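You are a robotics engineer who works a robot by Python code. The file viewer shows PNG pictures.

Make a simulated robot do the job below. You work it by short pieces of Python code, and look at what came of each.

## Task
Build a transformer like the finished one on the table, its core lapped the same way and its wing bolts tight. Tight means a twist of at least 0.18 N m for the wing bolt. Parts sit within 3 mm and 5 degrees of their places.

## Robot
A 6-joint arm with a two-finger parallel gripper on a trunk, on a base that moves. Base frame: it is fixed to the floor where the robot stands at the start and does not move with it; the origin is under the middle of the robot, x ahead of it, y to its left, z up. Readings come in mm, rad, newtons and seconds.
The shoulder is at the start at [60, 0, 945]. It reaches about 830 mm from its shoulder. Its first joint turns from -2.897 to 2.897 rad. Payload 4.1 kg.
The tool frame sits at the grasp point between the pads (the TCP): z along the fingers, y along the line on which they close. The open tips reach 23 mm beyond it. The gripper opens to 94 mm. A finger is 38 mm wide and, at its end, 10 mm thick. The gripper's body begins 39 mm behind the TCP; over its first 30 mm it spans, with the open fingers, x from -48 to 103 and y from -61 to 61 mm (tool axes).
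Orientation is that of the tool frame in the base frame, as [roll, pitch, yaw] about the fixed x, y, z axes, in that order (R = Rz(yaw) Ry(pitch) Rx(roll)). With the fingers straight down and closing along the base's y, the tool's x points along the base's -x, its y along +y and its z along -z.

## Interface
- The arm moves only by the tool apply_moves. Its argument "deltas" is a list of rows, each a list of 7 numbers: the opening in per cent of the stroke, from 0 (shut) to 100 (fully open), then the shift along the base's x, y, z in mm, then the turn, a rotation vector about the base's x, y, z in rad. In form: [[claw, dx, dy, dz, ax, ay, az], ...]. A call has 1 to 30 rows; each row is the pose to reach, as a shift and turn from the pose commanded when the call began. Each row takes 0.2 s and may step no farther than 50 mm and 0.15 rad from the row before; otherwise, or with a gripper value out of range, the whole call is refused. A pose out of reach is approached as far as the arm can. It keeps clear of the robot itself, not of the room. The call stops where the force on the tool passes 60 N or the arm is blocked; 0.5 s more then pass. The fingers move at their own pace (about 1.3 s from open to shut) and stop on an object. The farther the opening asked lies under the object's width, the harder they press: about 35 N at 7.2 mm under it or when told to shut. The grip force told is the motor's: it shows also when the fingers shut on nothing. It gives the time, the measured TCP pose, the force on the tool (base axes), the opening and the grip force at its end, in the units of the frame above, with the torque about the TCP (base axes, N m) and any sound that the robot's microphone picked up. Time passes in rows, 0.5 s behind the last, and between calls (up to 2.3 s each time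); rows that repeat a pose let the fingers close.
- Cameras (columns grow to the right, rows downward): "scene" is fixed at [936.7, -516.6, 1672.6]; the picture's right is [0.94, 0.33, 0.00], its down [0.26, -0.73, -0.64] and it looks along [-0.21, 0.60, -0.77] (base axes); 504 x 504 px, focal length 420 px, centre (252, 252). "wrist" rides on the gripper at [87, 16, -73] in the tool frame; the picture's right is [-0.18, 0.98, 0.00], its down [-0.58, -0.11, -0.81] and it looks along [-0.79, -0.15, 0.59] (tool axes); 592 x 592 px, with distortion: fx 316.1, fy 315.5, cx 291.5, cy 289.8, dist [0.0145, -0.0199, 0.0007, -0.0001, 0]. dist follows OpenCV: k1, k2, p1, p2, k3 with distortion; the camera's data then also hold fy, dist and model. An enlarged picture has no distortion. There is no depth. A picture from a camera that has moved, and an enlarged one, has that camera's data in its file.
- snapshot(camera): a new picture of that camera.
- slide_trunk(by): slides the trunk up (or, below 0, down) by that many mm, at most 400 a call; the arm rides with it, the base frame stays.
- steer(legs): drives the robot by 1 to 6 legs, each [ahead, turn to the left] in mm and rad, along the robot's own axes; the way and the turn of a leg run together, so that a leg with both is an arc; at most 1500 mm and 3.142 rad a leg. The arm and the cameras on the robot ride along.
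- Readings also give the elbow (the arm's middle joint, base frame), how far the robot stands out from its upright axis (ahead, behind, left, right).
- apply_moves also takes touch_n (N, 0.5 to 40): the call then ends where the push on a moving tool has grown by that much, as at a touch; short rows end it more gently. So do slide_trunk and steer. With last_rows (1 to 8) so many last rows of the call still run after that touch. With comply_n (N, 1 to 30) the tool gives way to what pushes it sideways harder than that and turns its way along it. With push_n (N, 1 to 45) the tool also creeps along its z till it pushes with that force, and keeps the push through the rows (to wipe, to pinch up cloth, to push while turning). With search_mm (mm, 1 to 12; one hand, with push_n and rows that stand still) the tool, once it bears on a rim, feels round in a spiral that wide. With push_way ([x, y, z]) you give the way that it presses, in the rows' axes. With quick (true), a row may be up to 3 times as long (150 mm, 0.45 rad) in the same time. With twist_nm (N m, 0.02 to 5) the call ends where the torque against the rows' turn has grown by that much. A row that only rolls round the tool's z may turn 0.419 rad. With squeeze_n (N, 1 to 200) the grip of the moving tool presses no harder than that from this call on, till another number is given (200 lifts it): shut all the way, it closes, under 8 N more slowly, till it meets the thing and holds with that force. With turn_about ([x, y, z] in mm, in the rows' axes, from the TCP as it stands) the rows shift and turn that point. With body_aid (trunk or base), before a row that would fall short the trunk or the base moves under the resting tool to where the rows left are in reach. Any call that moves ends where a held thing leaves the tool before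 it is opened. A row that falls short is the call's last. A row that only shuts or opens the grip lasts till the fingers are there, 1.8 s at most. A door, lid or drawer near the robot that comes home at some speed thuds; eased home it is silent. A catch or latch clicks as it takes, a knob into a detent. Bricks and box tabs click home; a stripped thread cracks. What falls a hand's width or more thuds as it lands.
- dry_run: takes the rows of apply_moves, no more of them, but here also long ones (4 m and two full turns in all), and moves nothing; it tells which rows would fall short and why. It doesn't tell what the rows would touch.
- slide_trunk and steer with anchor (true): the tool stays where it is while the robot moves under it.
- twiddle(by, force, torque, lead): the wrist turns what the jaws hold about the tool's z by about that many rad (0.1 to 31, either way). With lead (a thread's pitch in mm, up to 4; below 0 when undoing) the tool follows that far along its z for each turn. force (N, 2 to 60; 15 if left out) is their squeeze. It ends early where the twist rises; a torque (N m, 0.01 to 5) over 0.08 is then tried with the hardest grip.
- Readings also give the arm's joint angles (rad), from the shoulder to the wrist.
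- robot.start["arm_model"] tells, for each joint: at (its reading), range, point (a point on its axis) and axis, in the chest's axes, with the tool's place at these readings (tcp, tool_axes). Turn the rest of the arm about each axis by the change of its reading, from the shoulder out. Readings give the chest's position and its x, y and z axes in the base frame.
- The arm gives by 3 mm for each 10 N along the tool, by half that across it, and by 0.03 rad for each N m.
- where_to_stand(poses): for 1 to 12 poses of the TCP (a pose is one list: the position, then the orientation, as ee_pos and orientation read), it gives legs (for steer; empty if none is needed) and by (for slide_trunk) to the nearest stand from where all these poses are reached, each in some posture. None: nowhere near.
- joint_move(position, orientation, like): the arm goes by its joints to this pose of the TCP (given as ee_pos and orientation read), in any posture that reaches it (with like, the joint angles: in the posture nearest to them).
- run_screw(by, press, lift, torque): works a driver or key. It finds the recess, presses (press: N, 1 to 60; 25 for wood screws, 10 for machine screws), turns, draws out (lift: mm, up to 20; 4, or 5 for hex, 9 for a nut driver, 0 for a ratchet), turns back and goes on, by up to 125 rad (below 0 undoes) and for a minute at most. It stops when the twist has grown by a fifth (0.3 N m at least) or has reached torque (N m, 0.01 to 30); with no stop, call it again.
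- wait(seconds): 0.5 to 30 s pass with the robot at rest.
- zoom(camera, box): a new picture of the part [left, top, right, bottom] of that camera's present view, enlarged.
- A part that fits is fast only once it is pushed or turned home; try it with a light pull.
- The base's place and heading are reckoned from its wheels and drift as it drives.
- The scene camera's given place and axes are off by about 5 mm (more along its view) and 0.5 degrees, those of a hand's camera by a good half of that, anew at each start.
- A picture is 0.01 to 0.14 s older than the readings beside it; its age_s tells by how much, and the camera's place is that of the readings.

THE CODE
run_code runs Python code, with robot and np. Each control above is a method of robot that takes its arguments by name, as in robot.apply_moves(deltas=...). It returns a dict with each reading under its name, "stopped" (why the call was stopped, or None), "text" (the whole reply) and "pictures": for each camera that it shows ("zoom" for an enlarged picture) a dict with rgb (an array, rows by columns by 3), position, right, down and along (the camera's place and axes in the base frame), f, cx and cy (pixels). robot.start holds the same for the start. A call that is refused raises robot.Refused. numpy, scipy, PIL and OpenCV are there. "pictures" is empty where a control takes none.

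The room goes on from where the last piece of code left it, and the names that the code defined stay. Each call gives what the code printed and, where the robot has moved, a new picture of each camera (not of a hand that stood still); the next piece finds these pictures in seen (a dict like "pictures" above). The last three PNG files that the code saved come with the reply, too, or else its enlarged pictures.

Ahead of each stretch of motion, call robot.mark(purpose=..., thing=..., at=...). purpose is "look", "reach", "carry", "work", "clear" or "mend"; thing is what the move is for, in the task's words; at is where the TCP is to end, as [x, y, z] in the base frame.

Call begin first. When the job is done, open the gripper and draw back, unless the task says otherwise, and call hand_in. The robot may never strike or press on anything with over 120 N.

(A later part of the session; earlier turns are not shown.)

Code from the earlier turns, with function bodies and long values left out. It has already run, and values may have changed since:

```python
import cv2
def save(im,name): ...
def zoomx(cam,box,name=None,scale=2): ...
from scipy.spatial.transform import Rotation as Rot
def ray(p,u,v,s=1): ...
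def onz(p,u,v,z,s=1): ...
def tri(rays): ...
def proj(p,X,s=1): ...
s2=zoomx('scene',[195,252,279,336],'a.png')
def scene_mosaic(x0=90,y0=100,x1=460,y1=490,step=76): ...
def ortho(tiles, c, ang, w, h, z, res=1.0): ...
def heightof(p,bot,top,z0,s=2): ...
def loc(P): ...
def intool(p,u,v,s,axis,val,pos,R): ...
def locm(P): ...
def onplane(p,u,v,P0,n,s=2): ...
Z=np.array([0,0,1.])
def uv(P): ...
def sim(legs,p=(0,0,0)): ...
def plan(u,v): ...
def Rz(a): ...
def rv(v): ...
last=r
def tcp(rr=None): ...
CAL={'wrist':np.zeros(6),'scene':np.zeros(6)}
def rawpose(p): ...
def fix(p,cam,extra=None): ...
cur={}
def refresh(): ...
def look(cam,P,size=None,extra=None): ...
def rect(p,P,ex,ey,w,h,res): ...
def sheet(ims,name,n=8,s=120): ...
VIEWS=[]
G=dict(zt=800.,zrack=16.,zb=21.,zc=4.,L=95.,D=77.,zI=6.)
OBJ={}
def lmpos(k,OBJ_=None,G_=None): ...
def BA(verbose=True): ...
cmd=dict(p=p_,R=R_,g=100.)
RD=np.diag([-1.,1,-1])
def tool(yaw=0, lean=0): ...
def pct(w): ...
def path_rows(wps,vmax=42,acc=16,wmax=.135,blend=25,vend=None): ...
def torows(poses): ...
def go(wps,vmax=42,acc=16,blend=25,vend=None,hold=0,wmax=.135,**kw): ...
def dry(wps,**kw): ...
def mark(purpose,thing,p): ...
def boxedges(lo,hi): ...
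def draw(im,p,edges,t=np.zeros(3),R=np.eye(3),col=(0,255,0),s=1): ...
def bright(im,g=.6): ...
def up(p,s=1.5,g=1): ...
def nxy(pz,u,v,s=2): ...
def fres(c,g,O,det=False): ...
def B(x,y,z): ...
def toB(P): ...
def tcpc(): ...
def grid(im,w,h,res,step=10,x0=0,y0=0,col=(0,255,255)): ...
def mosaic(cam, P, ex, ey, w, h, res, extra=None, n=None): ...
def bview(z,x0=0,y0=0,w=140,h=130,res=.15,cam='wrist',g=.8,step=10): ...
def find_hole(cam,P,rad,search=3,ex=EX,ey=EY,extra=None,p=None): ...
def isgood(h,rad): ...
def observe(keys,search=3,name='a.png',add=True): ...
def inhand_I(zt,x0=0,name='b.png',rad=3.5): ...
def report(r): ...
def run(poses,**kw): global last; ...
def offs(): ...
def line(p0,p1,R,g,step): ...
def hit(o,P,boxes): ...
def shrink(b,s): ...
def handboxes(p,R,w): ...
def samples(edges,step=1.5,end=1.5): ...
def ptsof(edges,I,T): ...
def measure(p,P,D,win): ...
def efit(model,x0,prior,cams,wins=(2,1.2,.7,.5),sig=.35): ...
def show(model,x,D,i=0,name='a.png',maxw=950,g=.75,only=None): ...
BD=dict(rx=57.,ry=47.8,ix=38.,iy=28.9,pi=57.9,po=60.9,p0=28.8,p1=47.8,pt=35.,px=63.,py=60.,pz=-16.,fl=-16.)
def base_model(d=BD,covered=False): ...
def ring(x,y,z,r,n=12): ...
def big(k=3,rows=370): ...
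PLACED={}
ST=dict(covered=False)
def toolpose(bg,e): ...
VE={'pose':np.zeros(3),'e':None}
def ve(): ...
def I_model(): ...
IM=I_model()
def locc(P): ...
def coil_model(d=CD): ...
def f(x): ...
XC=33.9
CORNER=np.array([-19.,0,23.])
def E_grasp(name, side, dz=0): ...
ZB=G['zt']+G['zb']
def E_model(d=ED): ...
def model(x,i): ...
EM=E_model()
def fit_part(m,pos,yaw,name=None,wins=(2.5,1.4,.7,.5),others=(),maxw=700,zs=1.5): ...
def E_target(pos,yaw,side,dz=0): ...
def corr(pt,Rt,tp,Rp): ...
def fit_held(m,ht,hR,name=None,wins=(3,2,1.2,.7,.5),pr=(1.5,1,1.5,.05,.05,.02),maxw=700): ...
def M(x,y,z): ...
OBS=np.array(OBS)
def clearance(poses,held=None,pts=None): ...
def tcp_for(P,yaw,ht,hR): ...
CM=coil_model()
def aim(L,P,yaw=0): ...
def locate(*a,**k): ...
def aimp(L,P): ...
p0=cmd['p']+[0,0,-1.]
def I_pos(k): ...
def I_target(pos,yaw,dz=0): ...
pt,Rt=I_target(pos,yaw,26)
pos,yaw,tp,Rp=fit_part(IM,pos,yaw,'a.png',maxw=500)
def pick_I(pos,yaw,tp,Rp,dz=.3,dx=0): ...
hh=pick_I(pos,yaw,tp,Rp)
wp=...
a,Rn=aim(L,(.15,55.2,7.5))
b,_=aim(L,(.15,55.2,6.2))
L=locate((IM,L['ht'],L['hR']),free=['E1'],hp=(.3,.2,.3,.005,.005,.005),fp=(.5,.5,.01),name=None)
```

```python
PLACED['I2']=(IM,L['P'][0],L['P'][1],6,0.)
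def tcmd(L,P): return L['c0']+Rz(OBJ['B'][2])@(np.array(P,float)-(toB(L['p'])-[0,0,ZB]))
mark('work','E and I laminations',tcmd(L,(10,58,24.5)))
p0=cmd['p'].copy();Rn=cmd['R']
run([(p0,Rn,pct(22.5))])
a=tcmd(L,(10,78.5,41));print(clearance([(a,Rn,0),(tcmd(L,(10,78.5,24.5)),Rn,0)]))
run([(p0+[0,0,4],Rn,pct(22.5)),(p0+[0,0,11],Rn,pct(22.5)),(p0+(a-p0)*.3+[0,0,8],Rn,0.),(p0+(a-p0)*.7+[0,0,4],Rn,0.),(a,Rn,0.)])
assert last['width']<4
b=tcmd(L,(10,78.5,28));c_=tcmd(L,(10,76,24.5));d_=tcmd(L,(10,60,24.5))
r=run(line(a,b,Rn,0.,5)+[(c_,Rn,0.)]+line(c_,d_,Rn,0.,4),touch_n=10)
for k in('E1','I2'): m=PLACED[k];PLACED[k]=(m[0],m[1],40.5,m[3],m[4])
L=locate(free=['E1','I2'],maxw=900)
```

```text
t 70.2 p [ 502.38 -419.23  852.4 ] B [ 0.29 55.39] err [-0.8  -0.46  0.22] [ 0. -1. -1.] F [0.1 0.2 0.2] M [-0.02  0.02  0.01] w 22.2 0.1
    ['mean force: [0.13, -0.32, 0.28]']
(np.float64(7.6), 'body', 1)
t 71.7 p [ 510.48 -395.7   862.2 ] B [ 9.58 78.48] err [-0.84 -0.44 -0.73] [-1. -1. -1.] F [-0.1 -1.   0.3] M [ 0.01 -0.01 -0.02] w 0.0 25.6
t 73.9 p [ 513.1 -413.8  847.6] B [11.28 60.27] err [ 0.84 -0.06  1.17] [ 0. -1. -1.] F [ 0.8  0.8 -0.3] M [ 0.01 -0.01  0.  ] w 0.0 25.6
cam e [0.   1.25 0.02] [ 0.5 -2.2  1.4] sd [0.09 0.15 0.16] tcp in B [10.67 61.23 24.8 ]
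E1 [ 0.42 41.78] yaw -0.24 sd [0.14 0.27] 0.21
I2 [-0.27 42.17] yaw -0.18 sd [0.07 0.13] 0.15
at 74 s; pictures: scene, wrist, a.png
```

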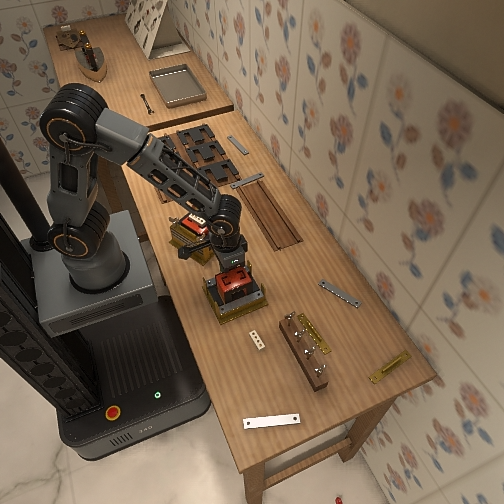

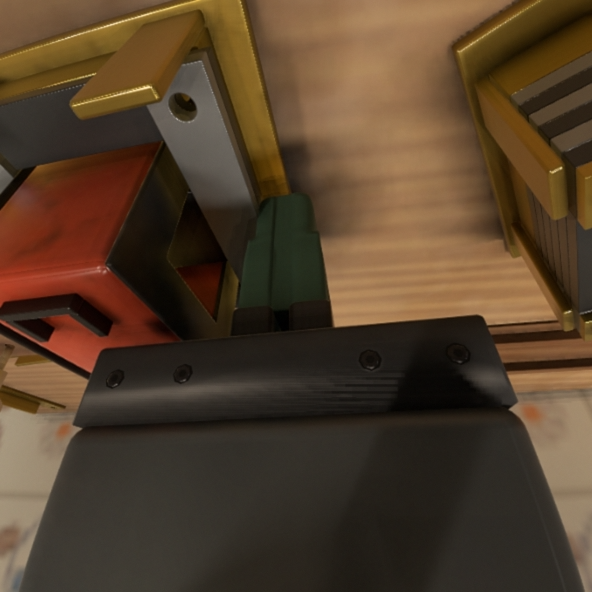

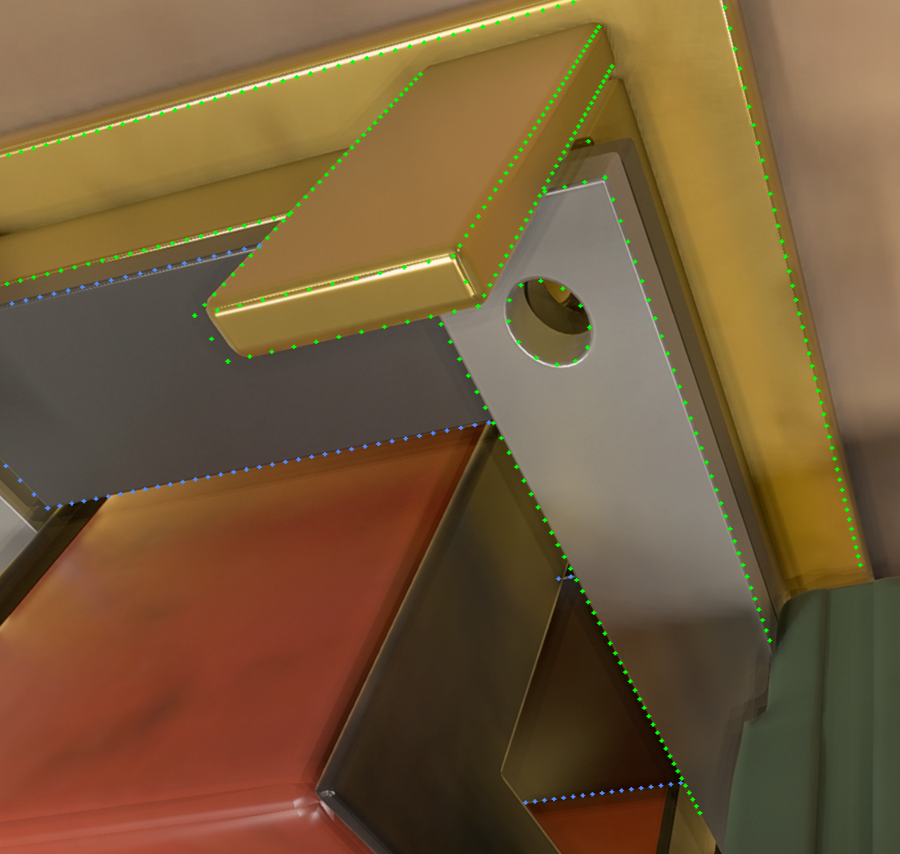

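```python
def bevelbox(lo,hi,r,cam,keep=lambda a,b:True,crease=False):
    out=[];lo=np.array(lo,float);hi=np.array(hi,float)
    for ax in range(3):
        o=[i for i in range(3) if i!=ax]
        for sa in(-1,1):
            for sb in(-1,1):
                p=np.zeros(3);p[o[0]]=(lo,hi)[sa>0][o[0]];p[o[1]]=(lo,hi)[sb>0][o[1]];q=p.copy();p[ax]=lo[ax];q[ax]=hi[ax]
                if not keep(p,q): continue
                n1=np.eye(3)[o[0]]*sa;n2=np.eye(3)[o[1]]*sb;d=cam-p;d[ax]=0;v1,v2=d@n1>0,d@n2>0
                if v1!=v2:
                    n=np.cross(np.eye(3)[ax],d);n/=np.linalg.norm(n);n*=np.sign(n@(n1+n2))
                    s=-r*(n1+n2)+r*n;dd=d/np.linalg.norm(d)
                    # slide along the ray so that the point lies on the visible face's plane
                    nv=n1 if v1 else n2;s=s-dd*(s@nv)/max(dd@nv,.15);out.append((p+s,q+s))
                elif v1 and crease: out.append((p,q))
                else: out.append(None)
    return out
BD.update(px=63.9,py=59.9,pz=-17.,rp=.8,rr=.35,rq=.8)
def base_model(d=BD,covered=False,cam=None,mask=None):
    cam=np.array([0,0,500.]) if cam is None else cam
    b=([-d['px'],-d['py'],d['pz']-6],[d['px'],d['py'],d['pz']]);bs=[b];ed=bevelbox(*b,d['rq'],cam,lambda a,c:min(a[2],c[2])>d['pz']-1)
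    for s in(-1,1):
        b1=([-d['rx'],min(s*d['iy'],s*d['ry']),d['pz']],[d['rx'],max(s*d['iy'],s*d['ry']),0]);b2=([min(s*d['ix'],s*d['rx']),-d['iy']-1,d['pz']],[max(s*d['ix'],s*d['rx']),d['iy']+1,0]);bs+=[b1,b2]
        ed+=[([-d['rx'],s*d['ry'],0],[d['rx'],s*d['ry'],0]),([s*d['rx'],-d['iy'],0],[s*d['rx'],d['iy'],0])]
        ed+=[([-d['rx'],s*(d['ry']+.13),d['pz']+.13],[d['rx'],s*(d['ry']+.13),d['pz']+.13]),([s*(d['rx']+.13),-d['iy'],d['pz']+.13],[s*(d['rx']+.13),d['iy'],d['pz']+.13])]
        if not covered: ed+=[([-d['ix'],s*d['iy'],0],[d['ix'],s*d['iy'],0]),([s*d['ix'],-d['iy'],0],[s*d['ix'],d['iy'],0])]
        for q in(-1,1):
            b=([min(s*d['pi'],s*d['po']),min(q*d['p0'],q*d['p1']),d['pz']],[max(s*d['pi'],s*d['po']),max(q*d['p0'],q*d['p1']),d['pt']]);bs.append(b)
            ed+=bevelbox(*b,d['rp'],cam,lambda a,c:max(a[2],c[2])>0)
    if mask is None: mask=[e is not None for e in ed]
    ST['mask']=mask
    return [e for e,m in zip(ed,mask) if m],bs
Lk=L;bgk=L['bg'];Rb=Rz(OBJ['B'][2])
dk=['ry','pi','po','p0','p1','pt','px','py','rp','rq']
camk=toB(fix(bgk,'wrist',Lk['e'])['position'])-[0,0,ZB];cams=toB(fix(s2,'scene')['position'])-[0,0,ZB]
wc_=fix(bgk,'wrist',Lk['e']);wk=last['width']
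def model(x,i):
    d=dict(BD);d.update(zip(dk,x[:10]));e=x[10:]
    if i==0:
        t,R=toolpose(bgk,Lk['e']+e[:6]);objs=[base_model(d,True,camk)+(B(0,0,ZB),Rb)]
        for k,(m,a,b,z,yw) in PLACED.items():
            if k=='I2': objs.append(m+(B(a+e[9],b+e[10],ZB+z),Rb@Rz(yw+e[11])))
            else: objs.append(([],m[1],B(a,b,ZB+z),Rb@Rz(yw)))
        return objs,handboxes(t,R,wk),fix(bgk,'wrist',Lk['e']+e[:6])
    ed,bs=base_model(d,False,cams)
    return [(ed+sum([ring(sx*47.5,sy*38.38,0,2.9) for sx in(-1,1) for sy in(-1,1)],[]),bs,B(0,0,ZB),Rb)],[],fix(s2,'scene',np.r_[e[6:9],0,0,e[12]])
x0=np.r_[[BD[k] for k in dk],np.zeros(13)];pr=np.r_[.1,[.5]*7,.3,.3,1,1,1,.0015,.0015,.0015,1,1,1,1,1,.01,.003]
x,sd,D=efit(model,x0,pr,2,wins=(1.2,.8,.6,.5))
print({k:(round(a,2),round(b,2)) for k,a,b in zip(dk,x,sd)});print(x[10:],sd[10:]);print('I2',np.array(PLACED['I2'][1:3])+x[19:21])
show(model,x,D,0,'a.png')
```

```text
{'ry': (np.float64(47.93), np.float64(0.06)), 'pi': (np.float64(57.87), np.float64(0.06)), 'po': (np.float64(61.57), np.float64(0.06)), 'p0': (np.float64(29.04), np.float64(0.14)), 'p1': (np.float64(47.65), np.float64(0.13)), 'pt': (np.float64(35.17), np.float64(0.13)), 'px': (np.float64(64.15), np.float64(0.11)), 'py': (np.float64(60.21), np.float64(0.16)), 'rp': (np.float64(0.73), np.float64(0.26)), 'rq': (np.float64(0.72), np.float64(0.29))}
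[-0.1  -0.07  0.65  0.   -0.    0.   -0.1  -0.31  0.47  0.15 -0.31 -0.    0.  ] [0.16 0.21 0.28 0.   0.   0.   0.23 0.23 0.35 0.08 0.14 0.   0.  ]
I2 [-0.13 41.86]
at 74 s; pictures: a.png
```

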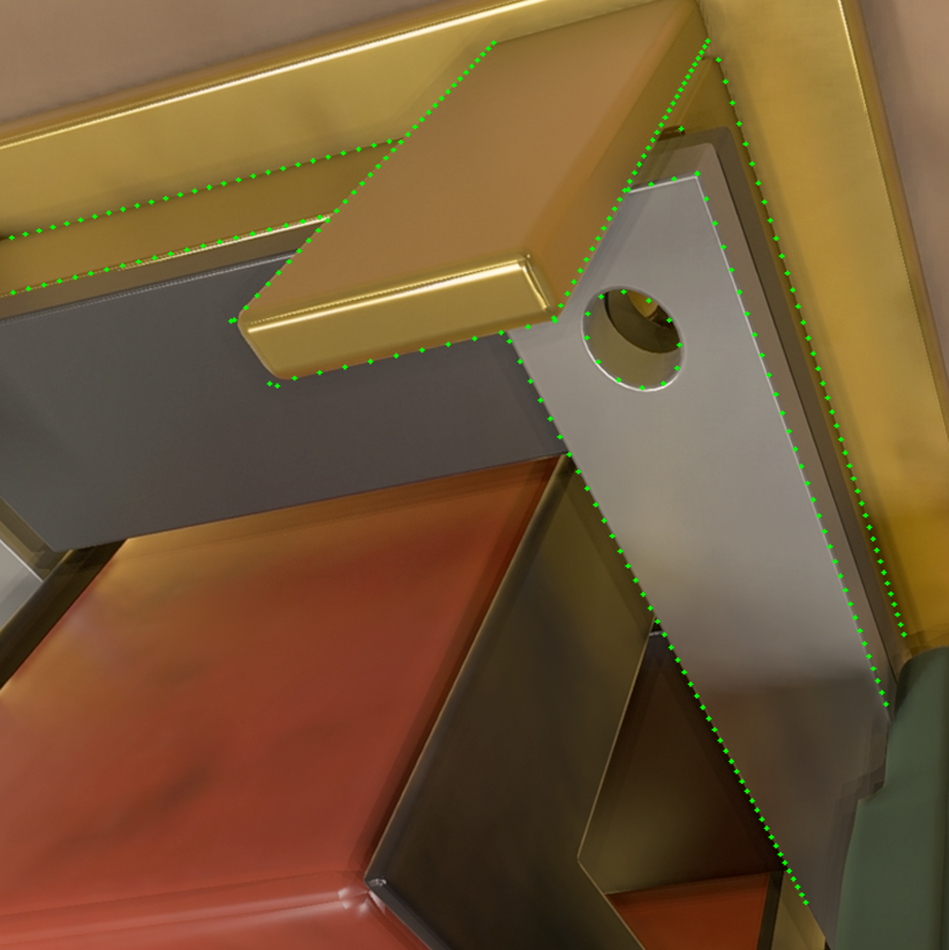

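```python
BD.update(ry=47.9,pi=57.9,po=61.5,p0=28.95,p1=47.75,pt=35.15,px=64.1,py=60.1,rp=.75,rq=.75)
BGS=[]
def locate(held=None,free=(),name='a.png',wins=(2.5,1.4,.8,.5),maxw=700,hp=(1,.5,.5,.02,.02,.01),fp=(1,1.5,.02),camp=1.2,only=None,bg=None,e0=None):
    bg=bg or big();w=last['width'];Rb=Rz(OBJ['B'][2]);free=list(free)
    bm=base_model(BD,ST['covered'],toB(fix(bg,'wrist')['position'])-[0,0,ZB])
    def model(x,i):
        p=fix(bg,'wrist',x[:6]);t,R=toolpose(bg,x);objs=[bm+(B(0,0,ZB),Rb)]
        if held: objs.append(held[0]+(t+R@(held[1]+x[6:9]),R@held[2]@rv(x[9:12])))
        for k,(m,a,b,z,yw) in PL.items():
            if k in free: j=12+3*free.index(k);a,b,yw=a+x[j],b+x[j+1],yw+x[j+2];objs.insert(2,(m[0],m[1],B(a,b,ZB+z),Rb@Rz(yw)))
            else: objs.append(([],m[1],B(a,b,ZB+z),Rb@Rz(yw)))
        return objs,handboxes(t,R,w),p
    PL=dict(PLACED)
    pr=np.r_[camp,camp,camp,.0015,.0015,.0015,hp,np.tile(fp,len(free))]
    x0=np.zeros(len(pr))
    if e0 is not None: x0[:3]=e0
    x,sd,D=efit(model,x0,pr,1,wins)
    if name: show(model,x,D,0,name,maxw,only=only)
    else: save(np.zeros((8,8,3),np.uint8),'a.png')
    t,R=toolpose(bg,x);out=dict(p=t,R=R,e=x[:6],bg=bg,D=D,model=model,x=x,c0=cmd['p'].copy(),R0=cmd['R'].copy())
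    VE['pose']=rawpose(bg)[0];VE['e']=x[:6]
    print('cam e',x[:3],(x[3:6]*1000).round(1),'sd',sd[:3],'tcp in B',toB(t)-[0,0,ZB],'-cmd',toB(t)-toB(cmd['p']))
    if held:
        out['ht']=held[1]+x[6:9];out['hR']=held[2]@rv(x[9:12]);P=toB(t+R@out['ht'])-[0,0,ZB];an=Rot.from_matrix(Rb.T@R@out['hR']).as_euler('xyz');an[2]=(an[2]+np.pi/2)%np.pi-np.pi/2
        out['P']=P;out['ang']=an;print('held in B',P,'deg',np.degrees(an),'| slip',x[6:9],np.degrees(x[9:12]))
    for i,k in enumerate(free):
        j=12+3*i;m,a,b,z,yw=PL[k];PLACED[k]=(m,a+x[j],b+x[j+1],z,yw+x[j+2]);print(k,np.array(PLACED[k][1:3]),'yaw',round(np.degrees((PLACED[k][4]+np.pi/2)%np.pi-np.pi/2),2),'sd',sd[j:j+2],np.degrees(sd[j+2]).round(2))
    return out
def setp(k,x=None,y=None):
    m=PLACED[k];PLACED[k]=(m[0],m[1] if x is None else x,m[2] if y is None else y,m[3],m[4])
p0=cmd['p'].copy();a=p0+Rb@[0,-3.3,0]
r=run(line(p0,a,cmd['R'],0.,1.7),touch_n=8)
setp('E1',y=38.6);setp('I2',y=38.6)
L=locate(free=['E1','I2'],maxw=800,fp=(.7,.7,.01))
```

```text
t 74.6 p [ 513.12 -416.41  847.6 ] B [11.16 57.66] err [0.69 0.62 1.17] [ 0. -1. -1.] F [-0.1  0.9  1.9] M [ 0.06 -0.01  0.07] w 0.0 25.6
cam e [1.46 0.98 0.57] [ 1.1 -0.3  0.4] sd [0.1  0.16 0.17] tcp in B [10.43 57.88 24.87] -cmd [-0.01  0.81  1.12]
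E1 [ 0.55 37.6 ] yaw -0.33 sd [0.13 0.26] 0.19
I2 [-0.23 38.8 ] yaw -0.2 sd [0.08 0.12] 0.15
at 75 s; pictures: scene, wrist, a.png
```

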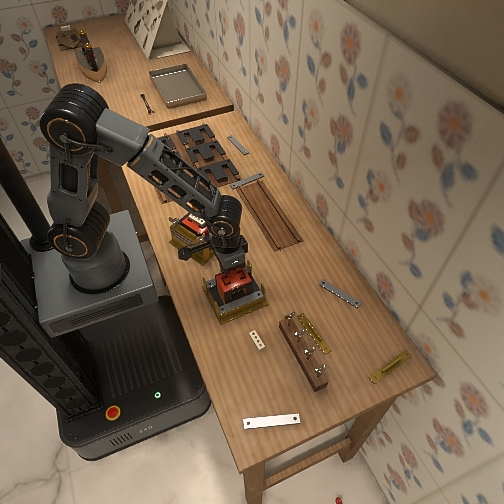

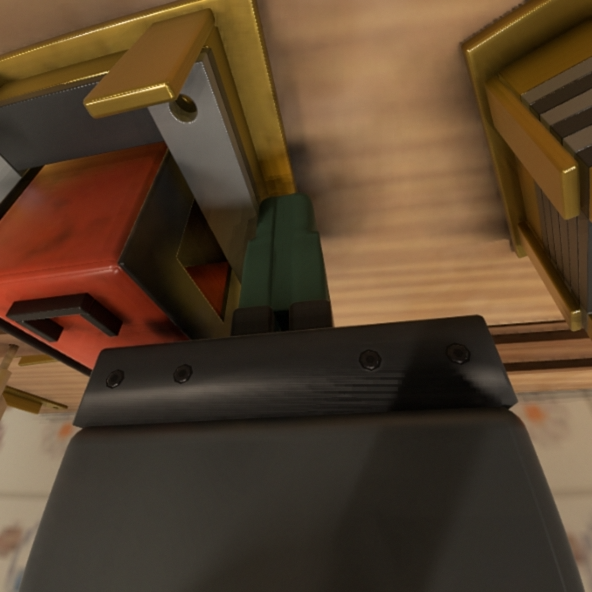

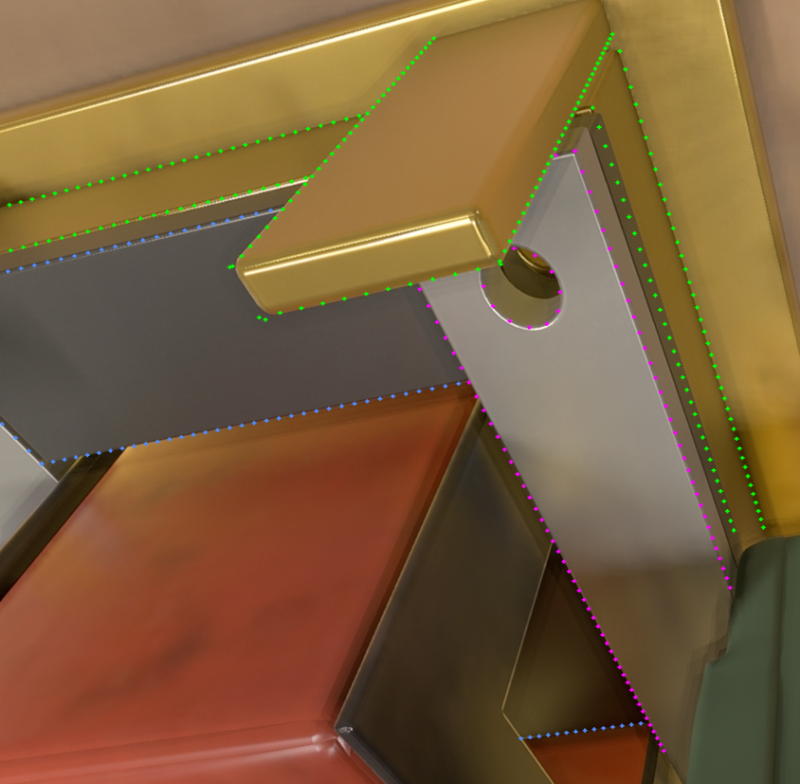

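```python
Rb=Rz(OBJ['B'][2]);p0=cmd['p'].copy();a=p0+Rb@[0,-.5,0]
run([(a,cmd['R'],0.)])
setp('E1',.4,38.4);setp('I2',y=38.35)
def E_pos(k):
    P=(lmpos(k+'0')+lmpos(k+'1'))/2;P[2]-=6;return P,OBJ[k][2]
pos,yaw=E_pos('Ed');pt,Rt=E_target(pos,yaw,-1,13);print(pt)
mark('reach','E lamination',E_target(pos,yaw,-1)[0])
wp=[(a+Rb@[0,6,6],None,0.),(a+Rb@[4,8,88],tool(.25),pct(30)),([560,-230,945],tool(1.3,.12),pct(30)),([pt[0],pt[1]-50,925],tool(2.6,.33),pct(30)),(pt+[0,0,25],Rt),(pt,Rt)]
bl=[5,30,60,40,12]
print(clearance(path_rows(wp,blend=bl,wmax=.145)));dry(wp,blend=bl,wmax=.145)
```

```text
t 74.9 p [ 513.19 -416.48  847.6 ] B [11.23 57.58] err [0.73 1.05 1.17] [ 0. -1. -1.] F [0.4 1.5 0.2] M [ 0.04 -0.02  0.03] w 0.0 25.1
[596.26  -1.08 853.39]
(np.float64(17.5), 'f+', 6)
26 every row is in reach
at 75 s; pictures: scene, wrist
```

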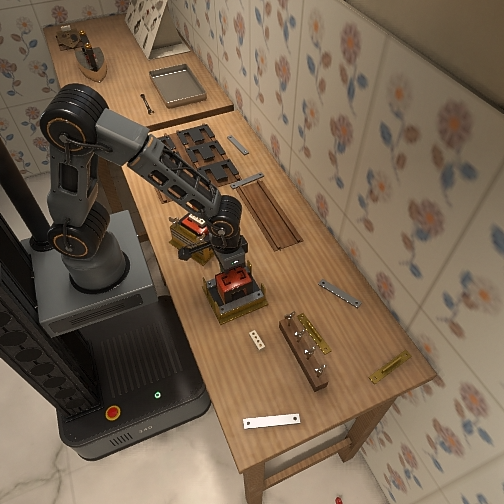

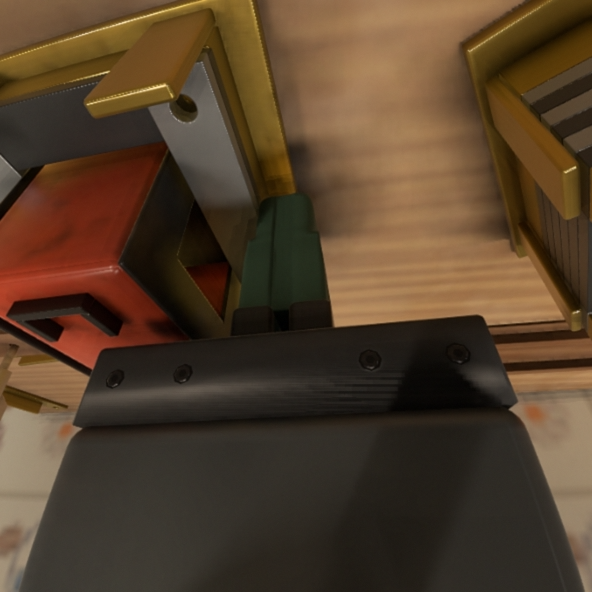

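```python
L=locate(free=['I2'],maxw=600,fp=(.7,.7,.01),name=None)
def faceview(side,z0=10,x0=-35,w=70,h=50,res=.09,cam='wrist'):
    Rb=Rz(OBJ['B'][2]);im=bright(mosaic(cam,B(x0,side*47.9,ZB+z0),Rb[:,0],Z,w,h,res,ve() if cam=='wrist' else None),.6)
    H=im.shape[0]
    for z in range(0,37,6):
        v=int(round((H-1)/2-(z-z0)/res))
        for u in range(0,im.shape[1],40): cv2.line(im,(u,v),(u+10,v),(0,255,0),1)
    return im
save(faceview(1,2,-35,60,44),'a.png')
```

```text
cam e [1.32 1.01 0.81] [ 0.7 -1.1  0.1] sd [0.15 0.19 0.26] tcp in B [10.36 57.85 25.2 ] -cmd [-0.08  1.27  1.44]
I2 [-0.16 38.65] yaw -0.29 sd [0.08 0.13] 0.15
at 75 s; pictures: a.png
```

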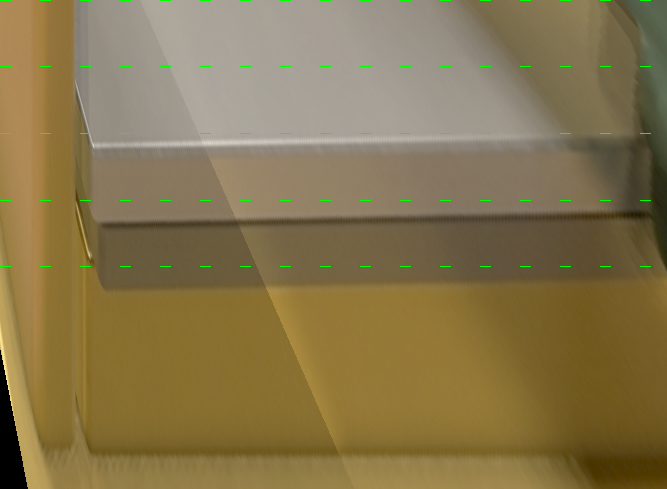

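```python
a=cmd['p']+Rb@[0,-.45,0];Rn=cmd['R'];pre=[(a,Rn,0.),(a,Rn,0.)]
save_=dict(cmd);cmd['p']=a;ps=path_rows(wp,blend=bl,wmax=.145,vend=9);cmd.update(save_)
run(pre+ps)
observe(['Ed0','Ed1','Ee0','Ee1','Eb0','Eb1'],4,None);
pos,yaw,tp,Rp=fit_part(EM,pos,yaw,'a.png',maxw=500)
print('corner in E',Rz(-yaw)@(tp+Rp@CORNER-pos))
```

```text
t 81.1 p [596.98  -0.77 853.4 ] B [115.91 468.54] err [0.71 0.31 0.01] [1. 5. 5.] F [ 0.3  0.5 -0.9] M [ 0.01  0.01 -0.03] w 30.2 0.1
Ed0 [ 0.76 -1.83] Ed1 [-0.51 -1.96] Ee0 [ 0.96 -3.67] Ee1 [-0.48 -3.85] 
part shift [-0.28 -1.76 -1.75] [ 0.07 -0.07 -0.01] sd [0.04 0.03 0.1 ]
corner in E [-33.7    1.41  13.92]
at 81 s; pictures: scene, wrist, a.png
```

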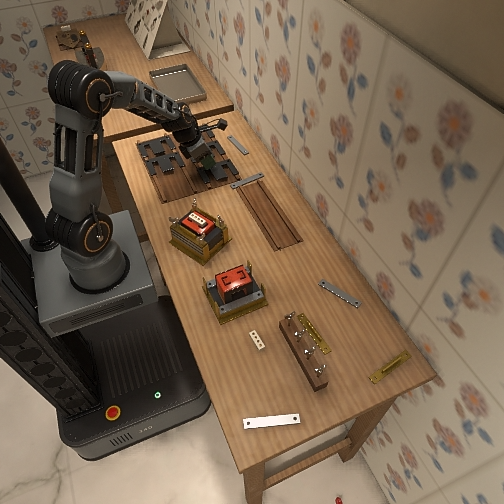

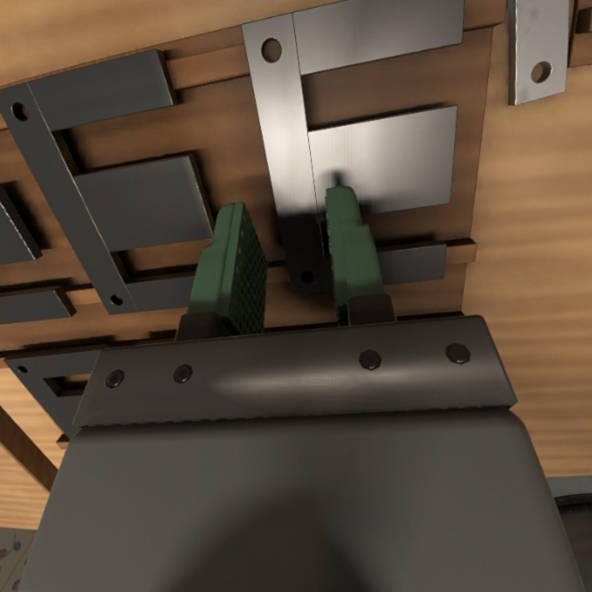

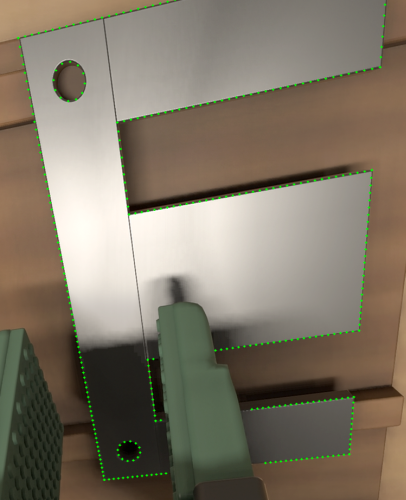

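```python
def scene_check(free,name='c.png',maxw=700,fp=(.7,.7,.01)):
    c=proj(fix(cur['scene'],'scene'),B(0,0,ZB+20))[0];l,t=int(c[0]-42),int(c[1]-42)
    z=robot.zoom(camera='scene',box=[l,t,l+84,t+84])['pictures']['zoom'];Rb=Rz(OBJ['B'][2]);PL=dict(PLACED)
    bm=base_model(BD,True,toB(fix(z,'scene')['position'])-[0,0,ZB])
    def model(x,i):
        objs=[bm+(B(x[0],x[1],ZB+x[2]),Rb@Rz(x[3]))]
        for k,(m,a,b,zz,yw) in PL.items():
            ed=[]
            if k in free: j=4+3*free.index(k);a,b,yw=a+x[j],b+x[j+1],yw+x[j+2];ed=m[0]
            objs.append((ed,m[1],objs[0][2]+objs[0][3]@[a,b,zz],objs[0][3]@Rz(yw)))
        return objs,[],fix(z,'scene')
    pr=np.r_[2,2,.3,.005,np.tile(fp,len(free))];x,sd,D=efit(model,np.zeros(len(pr)),pr,1,(2,1.2,.8,.6))
    print('scene: base shift',x[:3],round(np.degrees(x[3]),2))
    for i,k in enumerate(free):
        j=4+3*i;m,a,b,zz,yw=PL[k];print(' ',k,np.array([a+x[j],b+x[j+1]]),'yaw',round(np.degrees((yw+x[j+2]+np.pi/2)%np.pi-np.pi/2),2),'sd',sd[j:j+2])
    if name: save(up(z,maxw/504,.75),name)
    return x
scene_check(['I1','E1','I2','coil'])
def pick_E(pos,yaw,tp,Rp,side):
    pt,Rt=corr(*E_target(pos,yaw,side,-.1),tp,Rp)
    a=pt+[0,0,8.5];run([(a,Rt,cmd['g'])]+line(a,pt,Rt,cmd['g'],2.2),touch_n=3.5)
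    pos,yaw,tp,Rp=fit_part(EM,pos,yaw);c=Rz(-yaw)@(tp+Rp@CORNER-pos);print('corner in E',c)
    if abs(abs(c[0])-XC)>2 or abs(c[1])>2.5 or c[2]>3: print('NOT GRIPPED');return None
    p0=cmd['p']+Rz(yaw)@[side*(XC+.2-abs(c[0]))*.8,-c[1]*.5,min(0,-c[2]-.1)]
    run(([(p0,cmd['R'],cmd['g'])] if c[2]>.35 else [])+[(p0 if c[2]>.35 else cmd['p'],cmd['R'],0.)])
    assert 17<last['width']<20.5
    pos,yaw,tp,Rp=fit_part(EM,pos,yaw,'a.png',maxw=350);print('corner in E',Rz(-yaw)@(tp+Rp@CORNER-pos))
    return Rp.T@(pos-tp),Rp.T@Rz(yaw)
hh=pick_E(pos,yaw,tp,Rp,-1)
```

```text
scene: base shift [ 0.06 -0.03 -0.03] -0.02
  I1 [  0.08 -38.74] yaw -0.34 sd [0.05 0.06]
  E1 [ 0.53 37.19] yaw -0.34 sd [0.07 0.07]
  I2 [-0.3  37.75] yaw -0.31 sd [0.05 0.07]
  coil [ 0.6  -0.68] yaw -0.37 sd [0.06 0.06]
t 82.4 p [596.18  -2.49 840.8 ] B [115.03 466.86] err [0.22 0.   1.39] [-1.  2. -3.] F [-0.7 -1.1 -0.2] M [-0.01 -0.01 -0.03] w 30.2 0.0
part shift [0.11 0.17 1.62] [ 0.06 -0.07 -0.03] sd [0.03 0.04 0.09]
corner in E [-33.57   0.06   0.07]
t 83.4 p [596.18  -2.35 840.8 ] B [115.03 467.  ] err [0.22 0.14 1.39] [-3.  2. -4.] F [ 0.1 -2.   1.5] M [-0.   -0.09 -0.05] w 18.8 35.5
    ['mean force: [0.13, 0.19, 0.5]']
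part shift [0.38 0.01 0.03] [ 0.08 -0.06 -0.02] sd [0.04 0.04 0.09]
corner in E [-33.92   0.12   0.02]
at 83 s; pictures: scene, wrist, c.png, a.png
```

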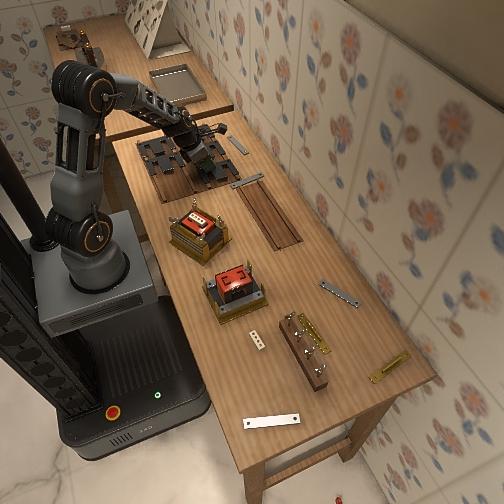

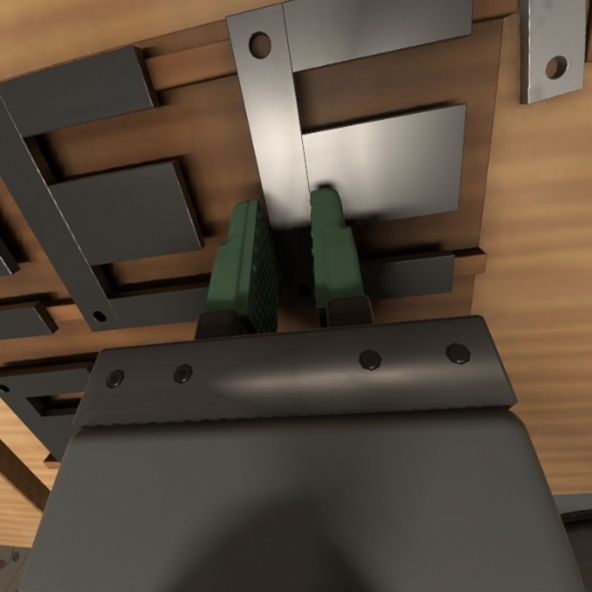

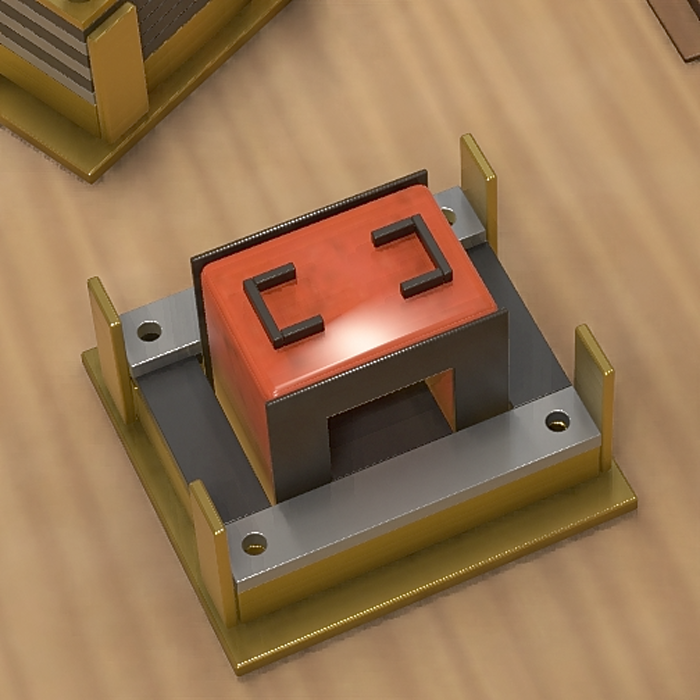

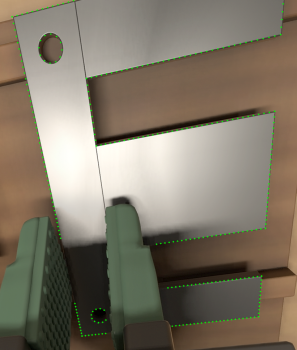

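```python
zb_=fix(robot.zoom(camera='scene',box=[275,305,335,365])['pictures']['zoom'],'scene');save(up(zb_,2,.8),'a.png')
for k,(a,b,z) in dict(I1a=(-47.5,-38.6,6),I1b=(47.5,-38.6,6),I2a=(-47.5,38,12)).items():
    Rb=Rz(OBJ['B'][2]);h=find_hole('scene',B(a,b,ZB+z),3.55,1.5,Rb[:,0],Rb[:,1]);print(k,toB(h['X']),h['r'],h['score'])
for k in ['B0','B1','B2','B3']:
    t,R=VIEWS[0]['pose'];c=CAL['scene'];t=t+R@c[:3];R=R@rv(c[3:]);d=R@np.r_[VIEWS[0]['obs'][k]['xy'],1];print(k,toB(t+d*(ZB-t[2])/d[2]))
Rb=Rz(OBJ['B'][2]);im=bright(mosaic('scene',B(0,-47.9,ZB),Rb[:,0],Z,130,44,.13),.6);save(grid(im,130,44,.13,6,0,0),'b.png')
```

```text
I1a [-47.44 -38.42 828.67] 3.5103136900246334 0.9425517767672086
I1b [ 47.77 -38.99 828.67] 3.431134891817015 0.924333624945147
I2a [-47.72  38.06 834.67] 3.4444265630803717 0.9292010718999025
B0 [-47.6  -38.42 822.67]
B1 [ 47.56 -38.37 822.67]
B2 [-47.58  38.37 822.67]
B3 [ 47.58  38.4  822.67]
at 83 s; pictures: a.png, b.png
```

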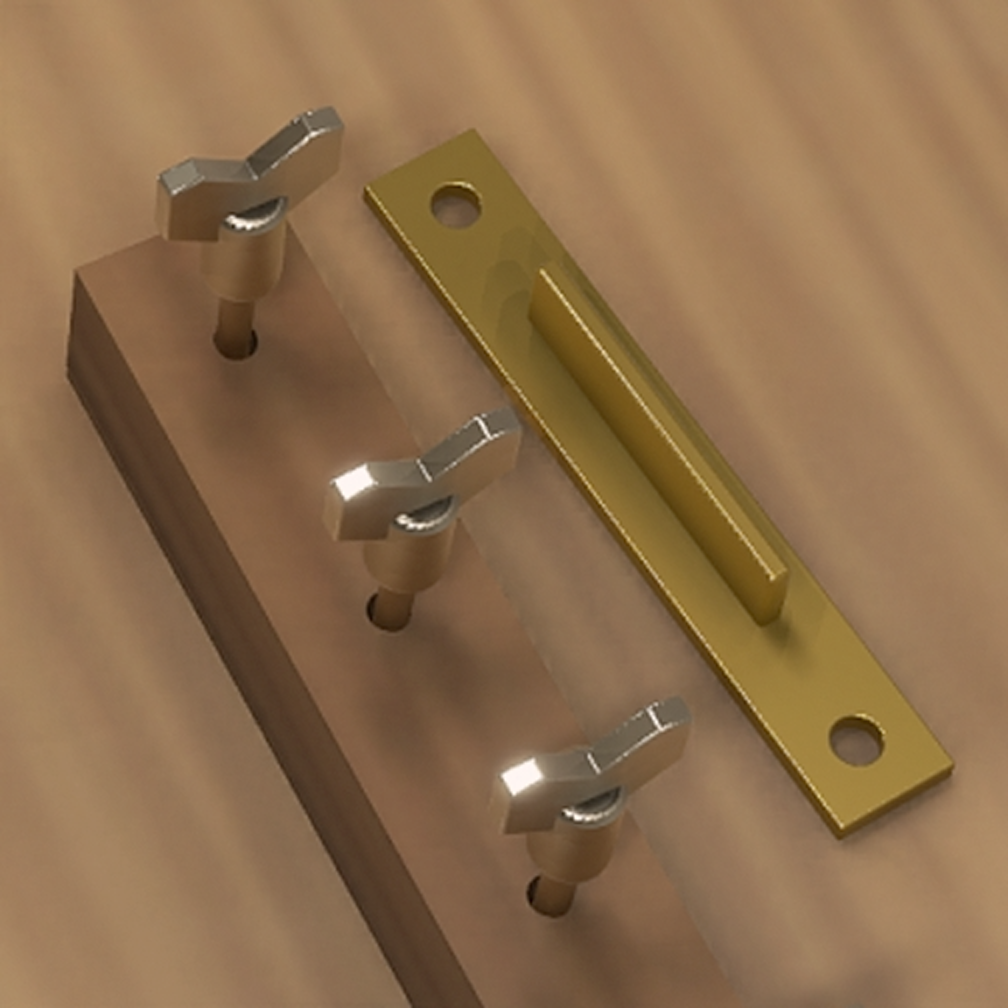

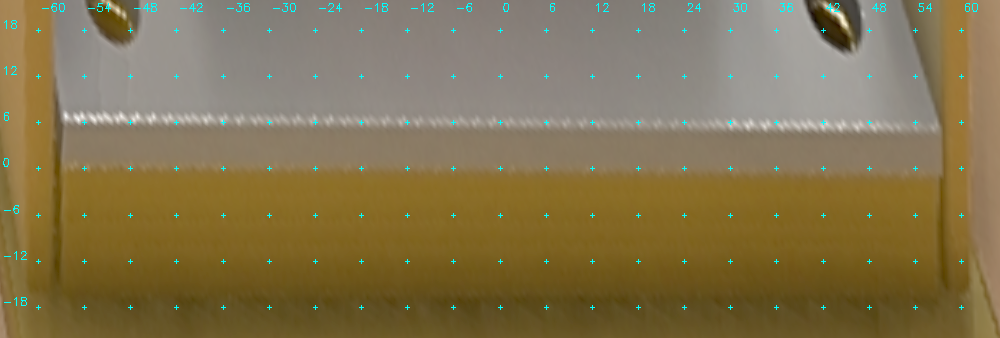

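```python
Bh,hh_,_=heightof(zb_,(68,374),(76,272),G['zt']);print('holder',Bh,hh_)
zh_=G['zt']+hh_;BOLT=[]
for hole,tips,notch,hub in [((236,343),[(182,165),(327,112)],(251,170),(243,290)),((389,611),[(352,474),(503,414)],(424,469),(404,580)),((550,895),[(519,767),(674,703)],(593,762),(569,870))]:
    P=onz(zb_,*hole,zh_,2);o,d=ray(zb_,*notch,2);X,r_=tri([(o,d),(P,Z)]);T=[onz(zb_,*q,X[2]+6,2) for q in tips]
    print('bolt',P,toB(P),'notch z',X[2],r_[0],'tips',T[0],T[1]);BOLT.append(P)
d=BOLT[2]-BOLT[1];BOLT.append(BOLT[2]+d)
OB2=np.array([P+[s,t,z-P[2]] for P in BOLT for s in np.arange(-17,18,4.25) for t in(-3,3) for z in(850,860,872)])
ht,hR=hh
for k in('I1','E1','I2'): pass
PLACED['I1']=(IM,.1,-38.7,0,-.006);PLACED['E1']=(EM,.5,37.5,0,-.006);PLACED['I2']=(IM,-.2,37.8,6,-.006);PLACED['coil']=(CM,.6,-.5,-17,-.006)
p2,R1=tcp_for((0,-98.5,40),np.pi,ht,hR);p3,_=tcp_for((0,-97,20),np.pi,ht,hR);p4,_=tcp_for((0,-80,9),np.pi,ht,hR);p5,_=tcp_for((0,-55,6),np.pi,ht,hR)
print(clearance(line(p2,p3,R1,0,3)+line(p3,p4,R1,0,3)+line(p4,p5,R1,0,3),(EM,ht,hR),OB2))
```

```text
holder [ 569.5  -596.25  799.55] 28.544717163552377
bolt [ 584.69 -614.62  828.1 ] [  72.63 -143.91  828.1 ] notch z 873.8561311352598 0.4666829268424104 tips [ 574.06 -612.94  879.86] [ 594.98 -613.2   879.86]
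bolt [ 585.73 -658.58  828.1 ] [  71.44 -187.87  828.1 ] notch z 867.9445123393643 0.6524036653728826 tips [ 576.12 -659.05  873.94] [ 597.72 -658.96  873.94]
bolt [ 586.63 -702.65  828.1 ] [  70.12 -231.93  828.1 ] notch z 867.407162025258 0.7693713017395597 tips [ 577.17 -702.97  873.41] [ 598.88 -702.86  873.41]
(np.float64(4.1), 'body', 13)
at 83 s; pictures: none, as the robot has not moved
```

```python
ALLOBS=np.vstack([OBS,OB2,[B(x,y,ZB+z) for x in(-37,-26,0,26,37) for y in(-28,0,28) for z in(40,59)],[B(x,y,ZB+z) for x in(-60,60) for y in(-47,-30,30,47) for z in (35,)]])
def carry_E(ht,hR,side,x=.3):
    # side=+1: goes in from +y ; side=-1: from -y
    yw=0 if side>0 else np.pi
    p2,R1=tcp_for((x,side*98.5,39),yw,ht,hR);p1,_=tcp_for((x,side*100,94),yw,ht,hR);p0=cmd['p'].copy();zt=p1[2]
    if side>0: wp=[([p0[0],p0[1]-30,zt],None),(p1,R1),(p2,R1)];bl=[45,14]
    else:
        dy=Rot.from_matrix(R1@cmd['R'].T).as_rotvec();R0=cmd['R']
        y0=np.arctan2(-R0[1,0],-R0[0,0])%(2*np.pi);y1=OBJ['B'][2]
        def RR(t): return Rz((y1-y0)*t)@R0
        q=np.array([p0[0]+5,p0[1]-40,zt]);wp=[(q,RR(.05)),(q+(p1-q)*.5+[25,0,6],RR(.52)),(p1,R1),(p2,R1)];bl=[45,80,14]
    ps=path_rows(wp,blend=bl,vmax=38,acc=12,vend=6,wmax=.14)
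    print(len(ps),'clear',clearance(ps[:-3],(EM,ht,hR),ALLOBS));mark('carry','E lamination',tcp_for((0,side*55,10),yw,ht,hR)[0]);return ps
ps=carry_E(ht,hR,-1)
print(robot.dry_run(deltas=torows(ps[1::2]))['text'])
```

```text
31 clear (np.float64(9.6), 'part', 27)
every row is in reach
at 83 s; pictures: scene, wrist
```

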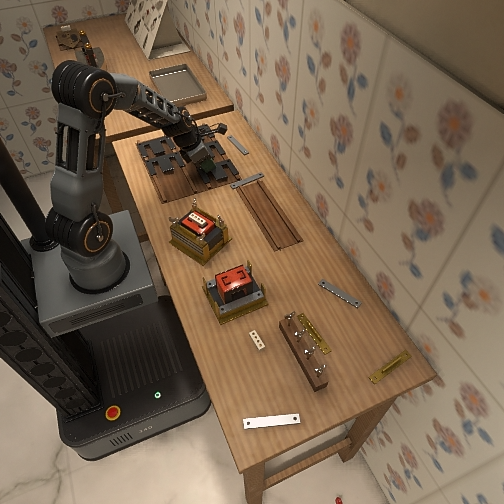

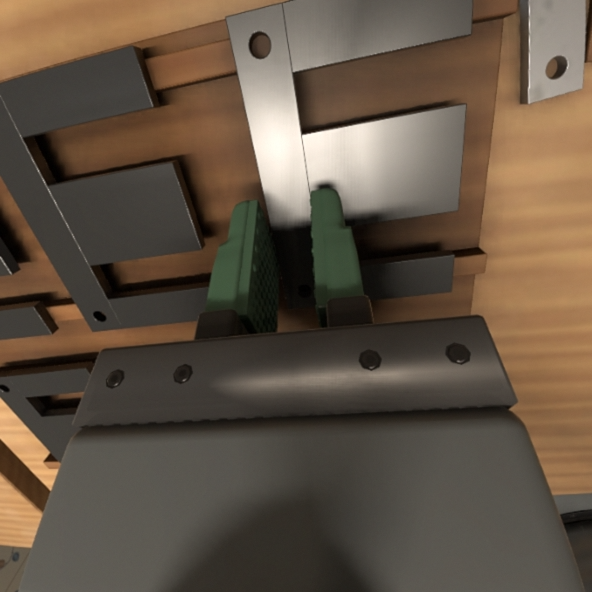

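```python
def fit30(ps):
    if 30<len(ps)<=34:
        P=[(cmd['p'],cmd['R'],cmd['g'])]+ps;out=[]
        for t in np.linspace(0,len(ps),31)[1:]:
            i=min(int(t),len(ps)-1);f=t-i;a,b=P[i],P[i+1];out.append((a[0]+(b[0]-a[0])*f,rv(Rot.from_matrix(b[1]@a[1].T).as_rotvec()*f)@a[1],b[2]))
        Q=P[:1]+out
        if max(np.linalg.norm(Rot.from_matrix(b[1]@a[1].T).as_rotvec()) for a,b in zip(Q,Q[1:]))<.148 and max(np.linalg.norm(b[0]-a[0]) for a,b in zip(Q,Q[1:]))<49: return out
    return ps
ps=fit30(ps);print(len(ps))
run(ps)
L=locate((EM,ht,hR),free=['coil'],hp=(.7,.5,.7,.02,.02,.01),fp=(.5,.5,.005),maxw=800)
```

```text
30
t 89.9 p [ 536.2  -572.25  890.3 ] B [ 26.33 -99.15] err [ 0.03 -0.5  -0.16] [-2.  0. -0.] F [-0.5  0.1 -2.6] M [-0.05 -0.07  0.02] w 18.8 34.6
cam e [-0.91 -0.04 -0.28] [-0.4  0.2  1.1] sd [0.29 0.24 0.2 ] tcp in B [ 25.19 -99.66  66.46] -cmd [-1.13 -1.02 -1.32]
held in B [ -0.88 -99.41  37.63] deg [-0.41 -0.41 -0.33] | slip [0.   0.01 0.07] [-0.47 -0.38 -0.07]
coil [ 0.08 -1.14] yaw -0.9 sd [0.11 0.1 ] 0.14
at 90 s; pictures: scene, wrist, a.png
```

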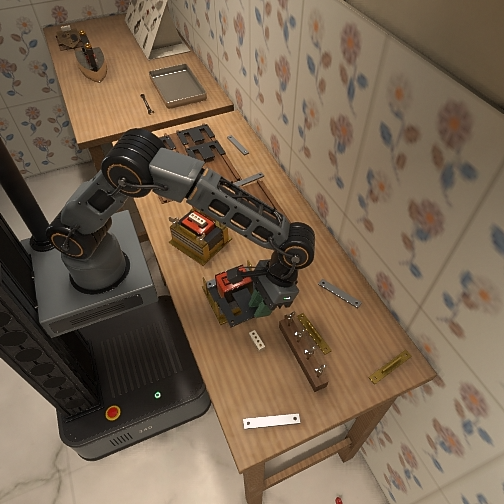

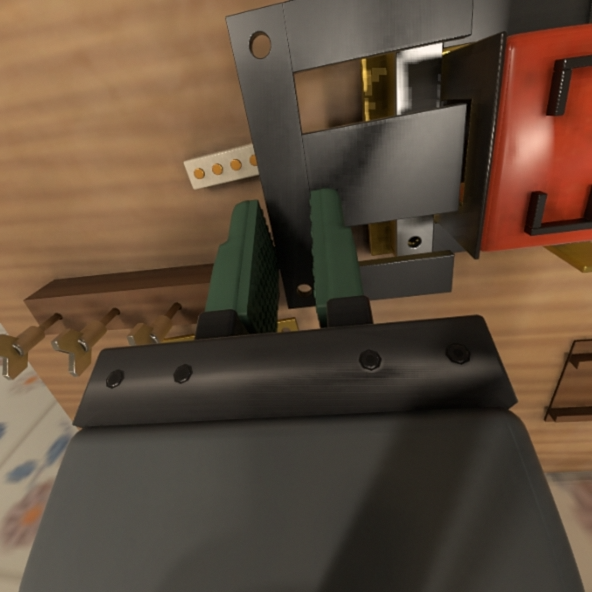

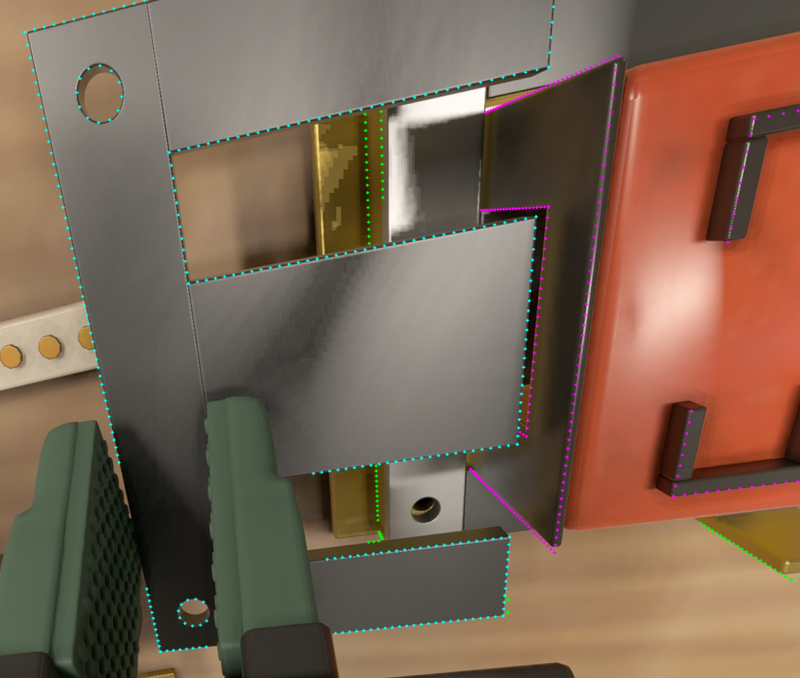

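```python
PLACED['coil']=(CM,.6,-.6,-17,-.006)
def scene_zoom(P,size=84):
    c=proj(fix(cur['scene'],'scene'),P)[0];l,t=int(c[0]-size/2),int(c[1]-size/2)
    return fix(robot.zoom(camera='scene',box=[l,t,l+size,t+size])['pictures']['zoom'],'scene')
z=scene_zoom(B(0,-55,ZB+35));im=up(z,1.8,.7)
draw(im,z,EM[0],L['p']+L['R']@L['ht'],L['R']@L['hR'],s=1.8)
save(im,'b.png')
L2=locate((EM,L['ht'],L['hR']),free=['coil','I1'],hp=(.3,.3,.3,.005,.005,.005),fp=(.05,.05,.001),name=None,bg=L['bg'])
```

```text
cam e [-0.25 -0.31  1.24] [ 0.5 -3.2  7.8] sd [0.21 0.2  0.16] tcp in B [ 26.31 -99.56  68.15] -cmd [-0.02 -0.91  0.36]
held in B [  0.35 -99.44  39.23] deg [-0.47 -0.21  0.06] | slip [-0.01  0.02 -0.01] [-0.01 -0.    0.  ]
coil [ 0.62 -0.57] yaw -0.34 sd [0.04 0.04] 0.05
I1 [  0.08 -38.75] yaw -0.42 sd [0.04 0.04] 0.05
at 90 s; pictures: b.png, a.png
```

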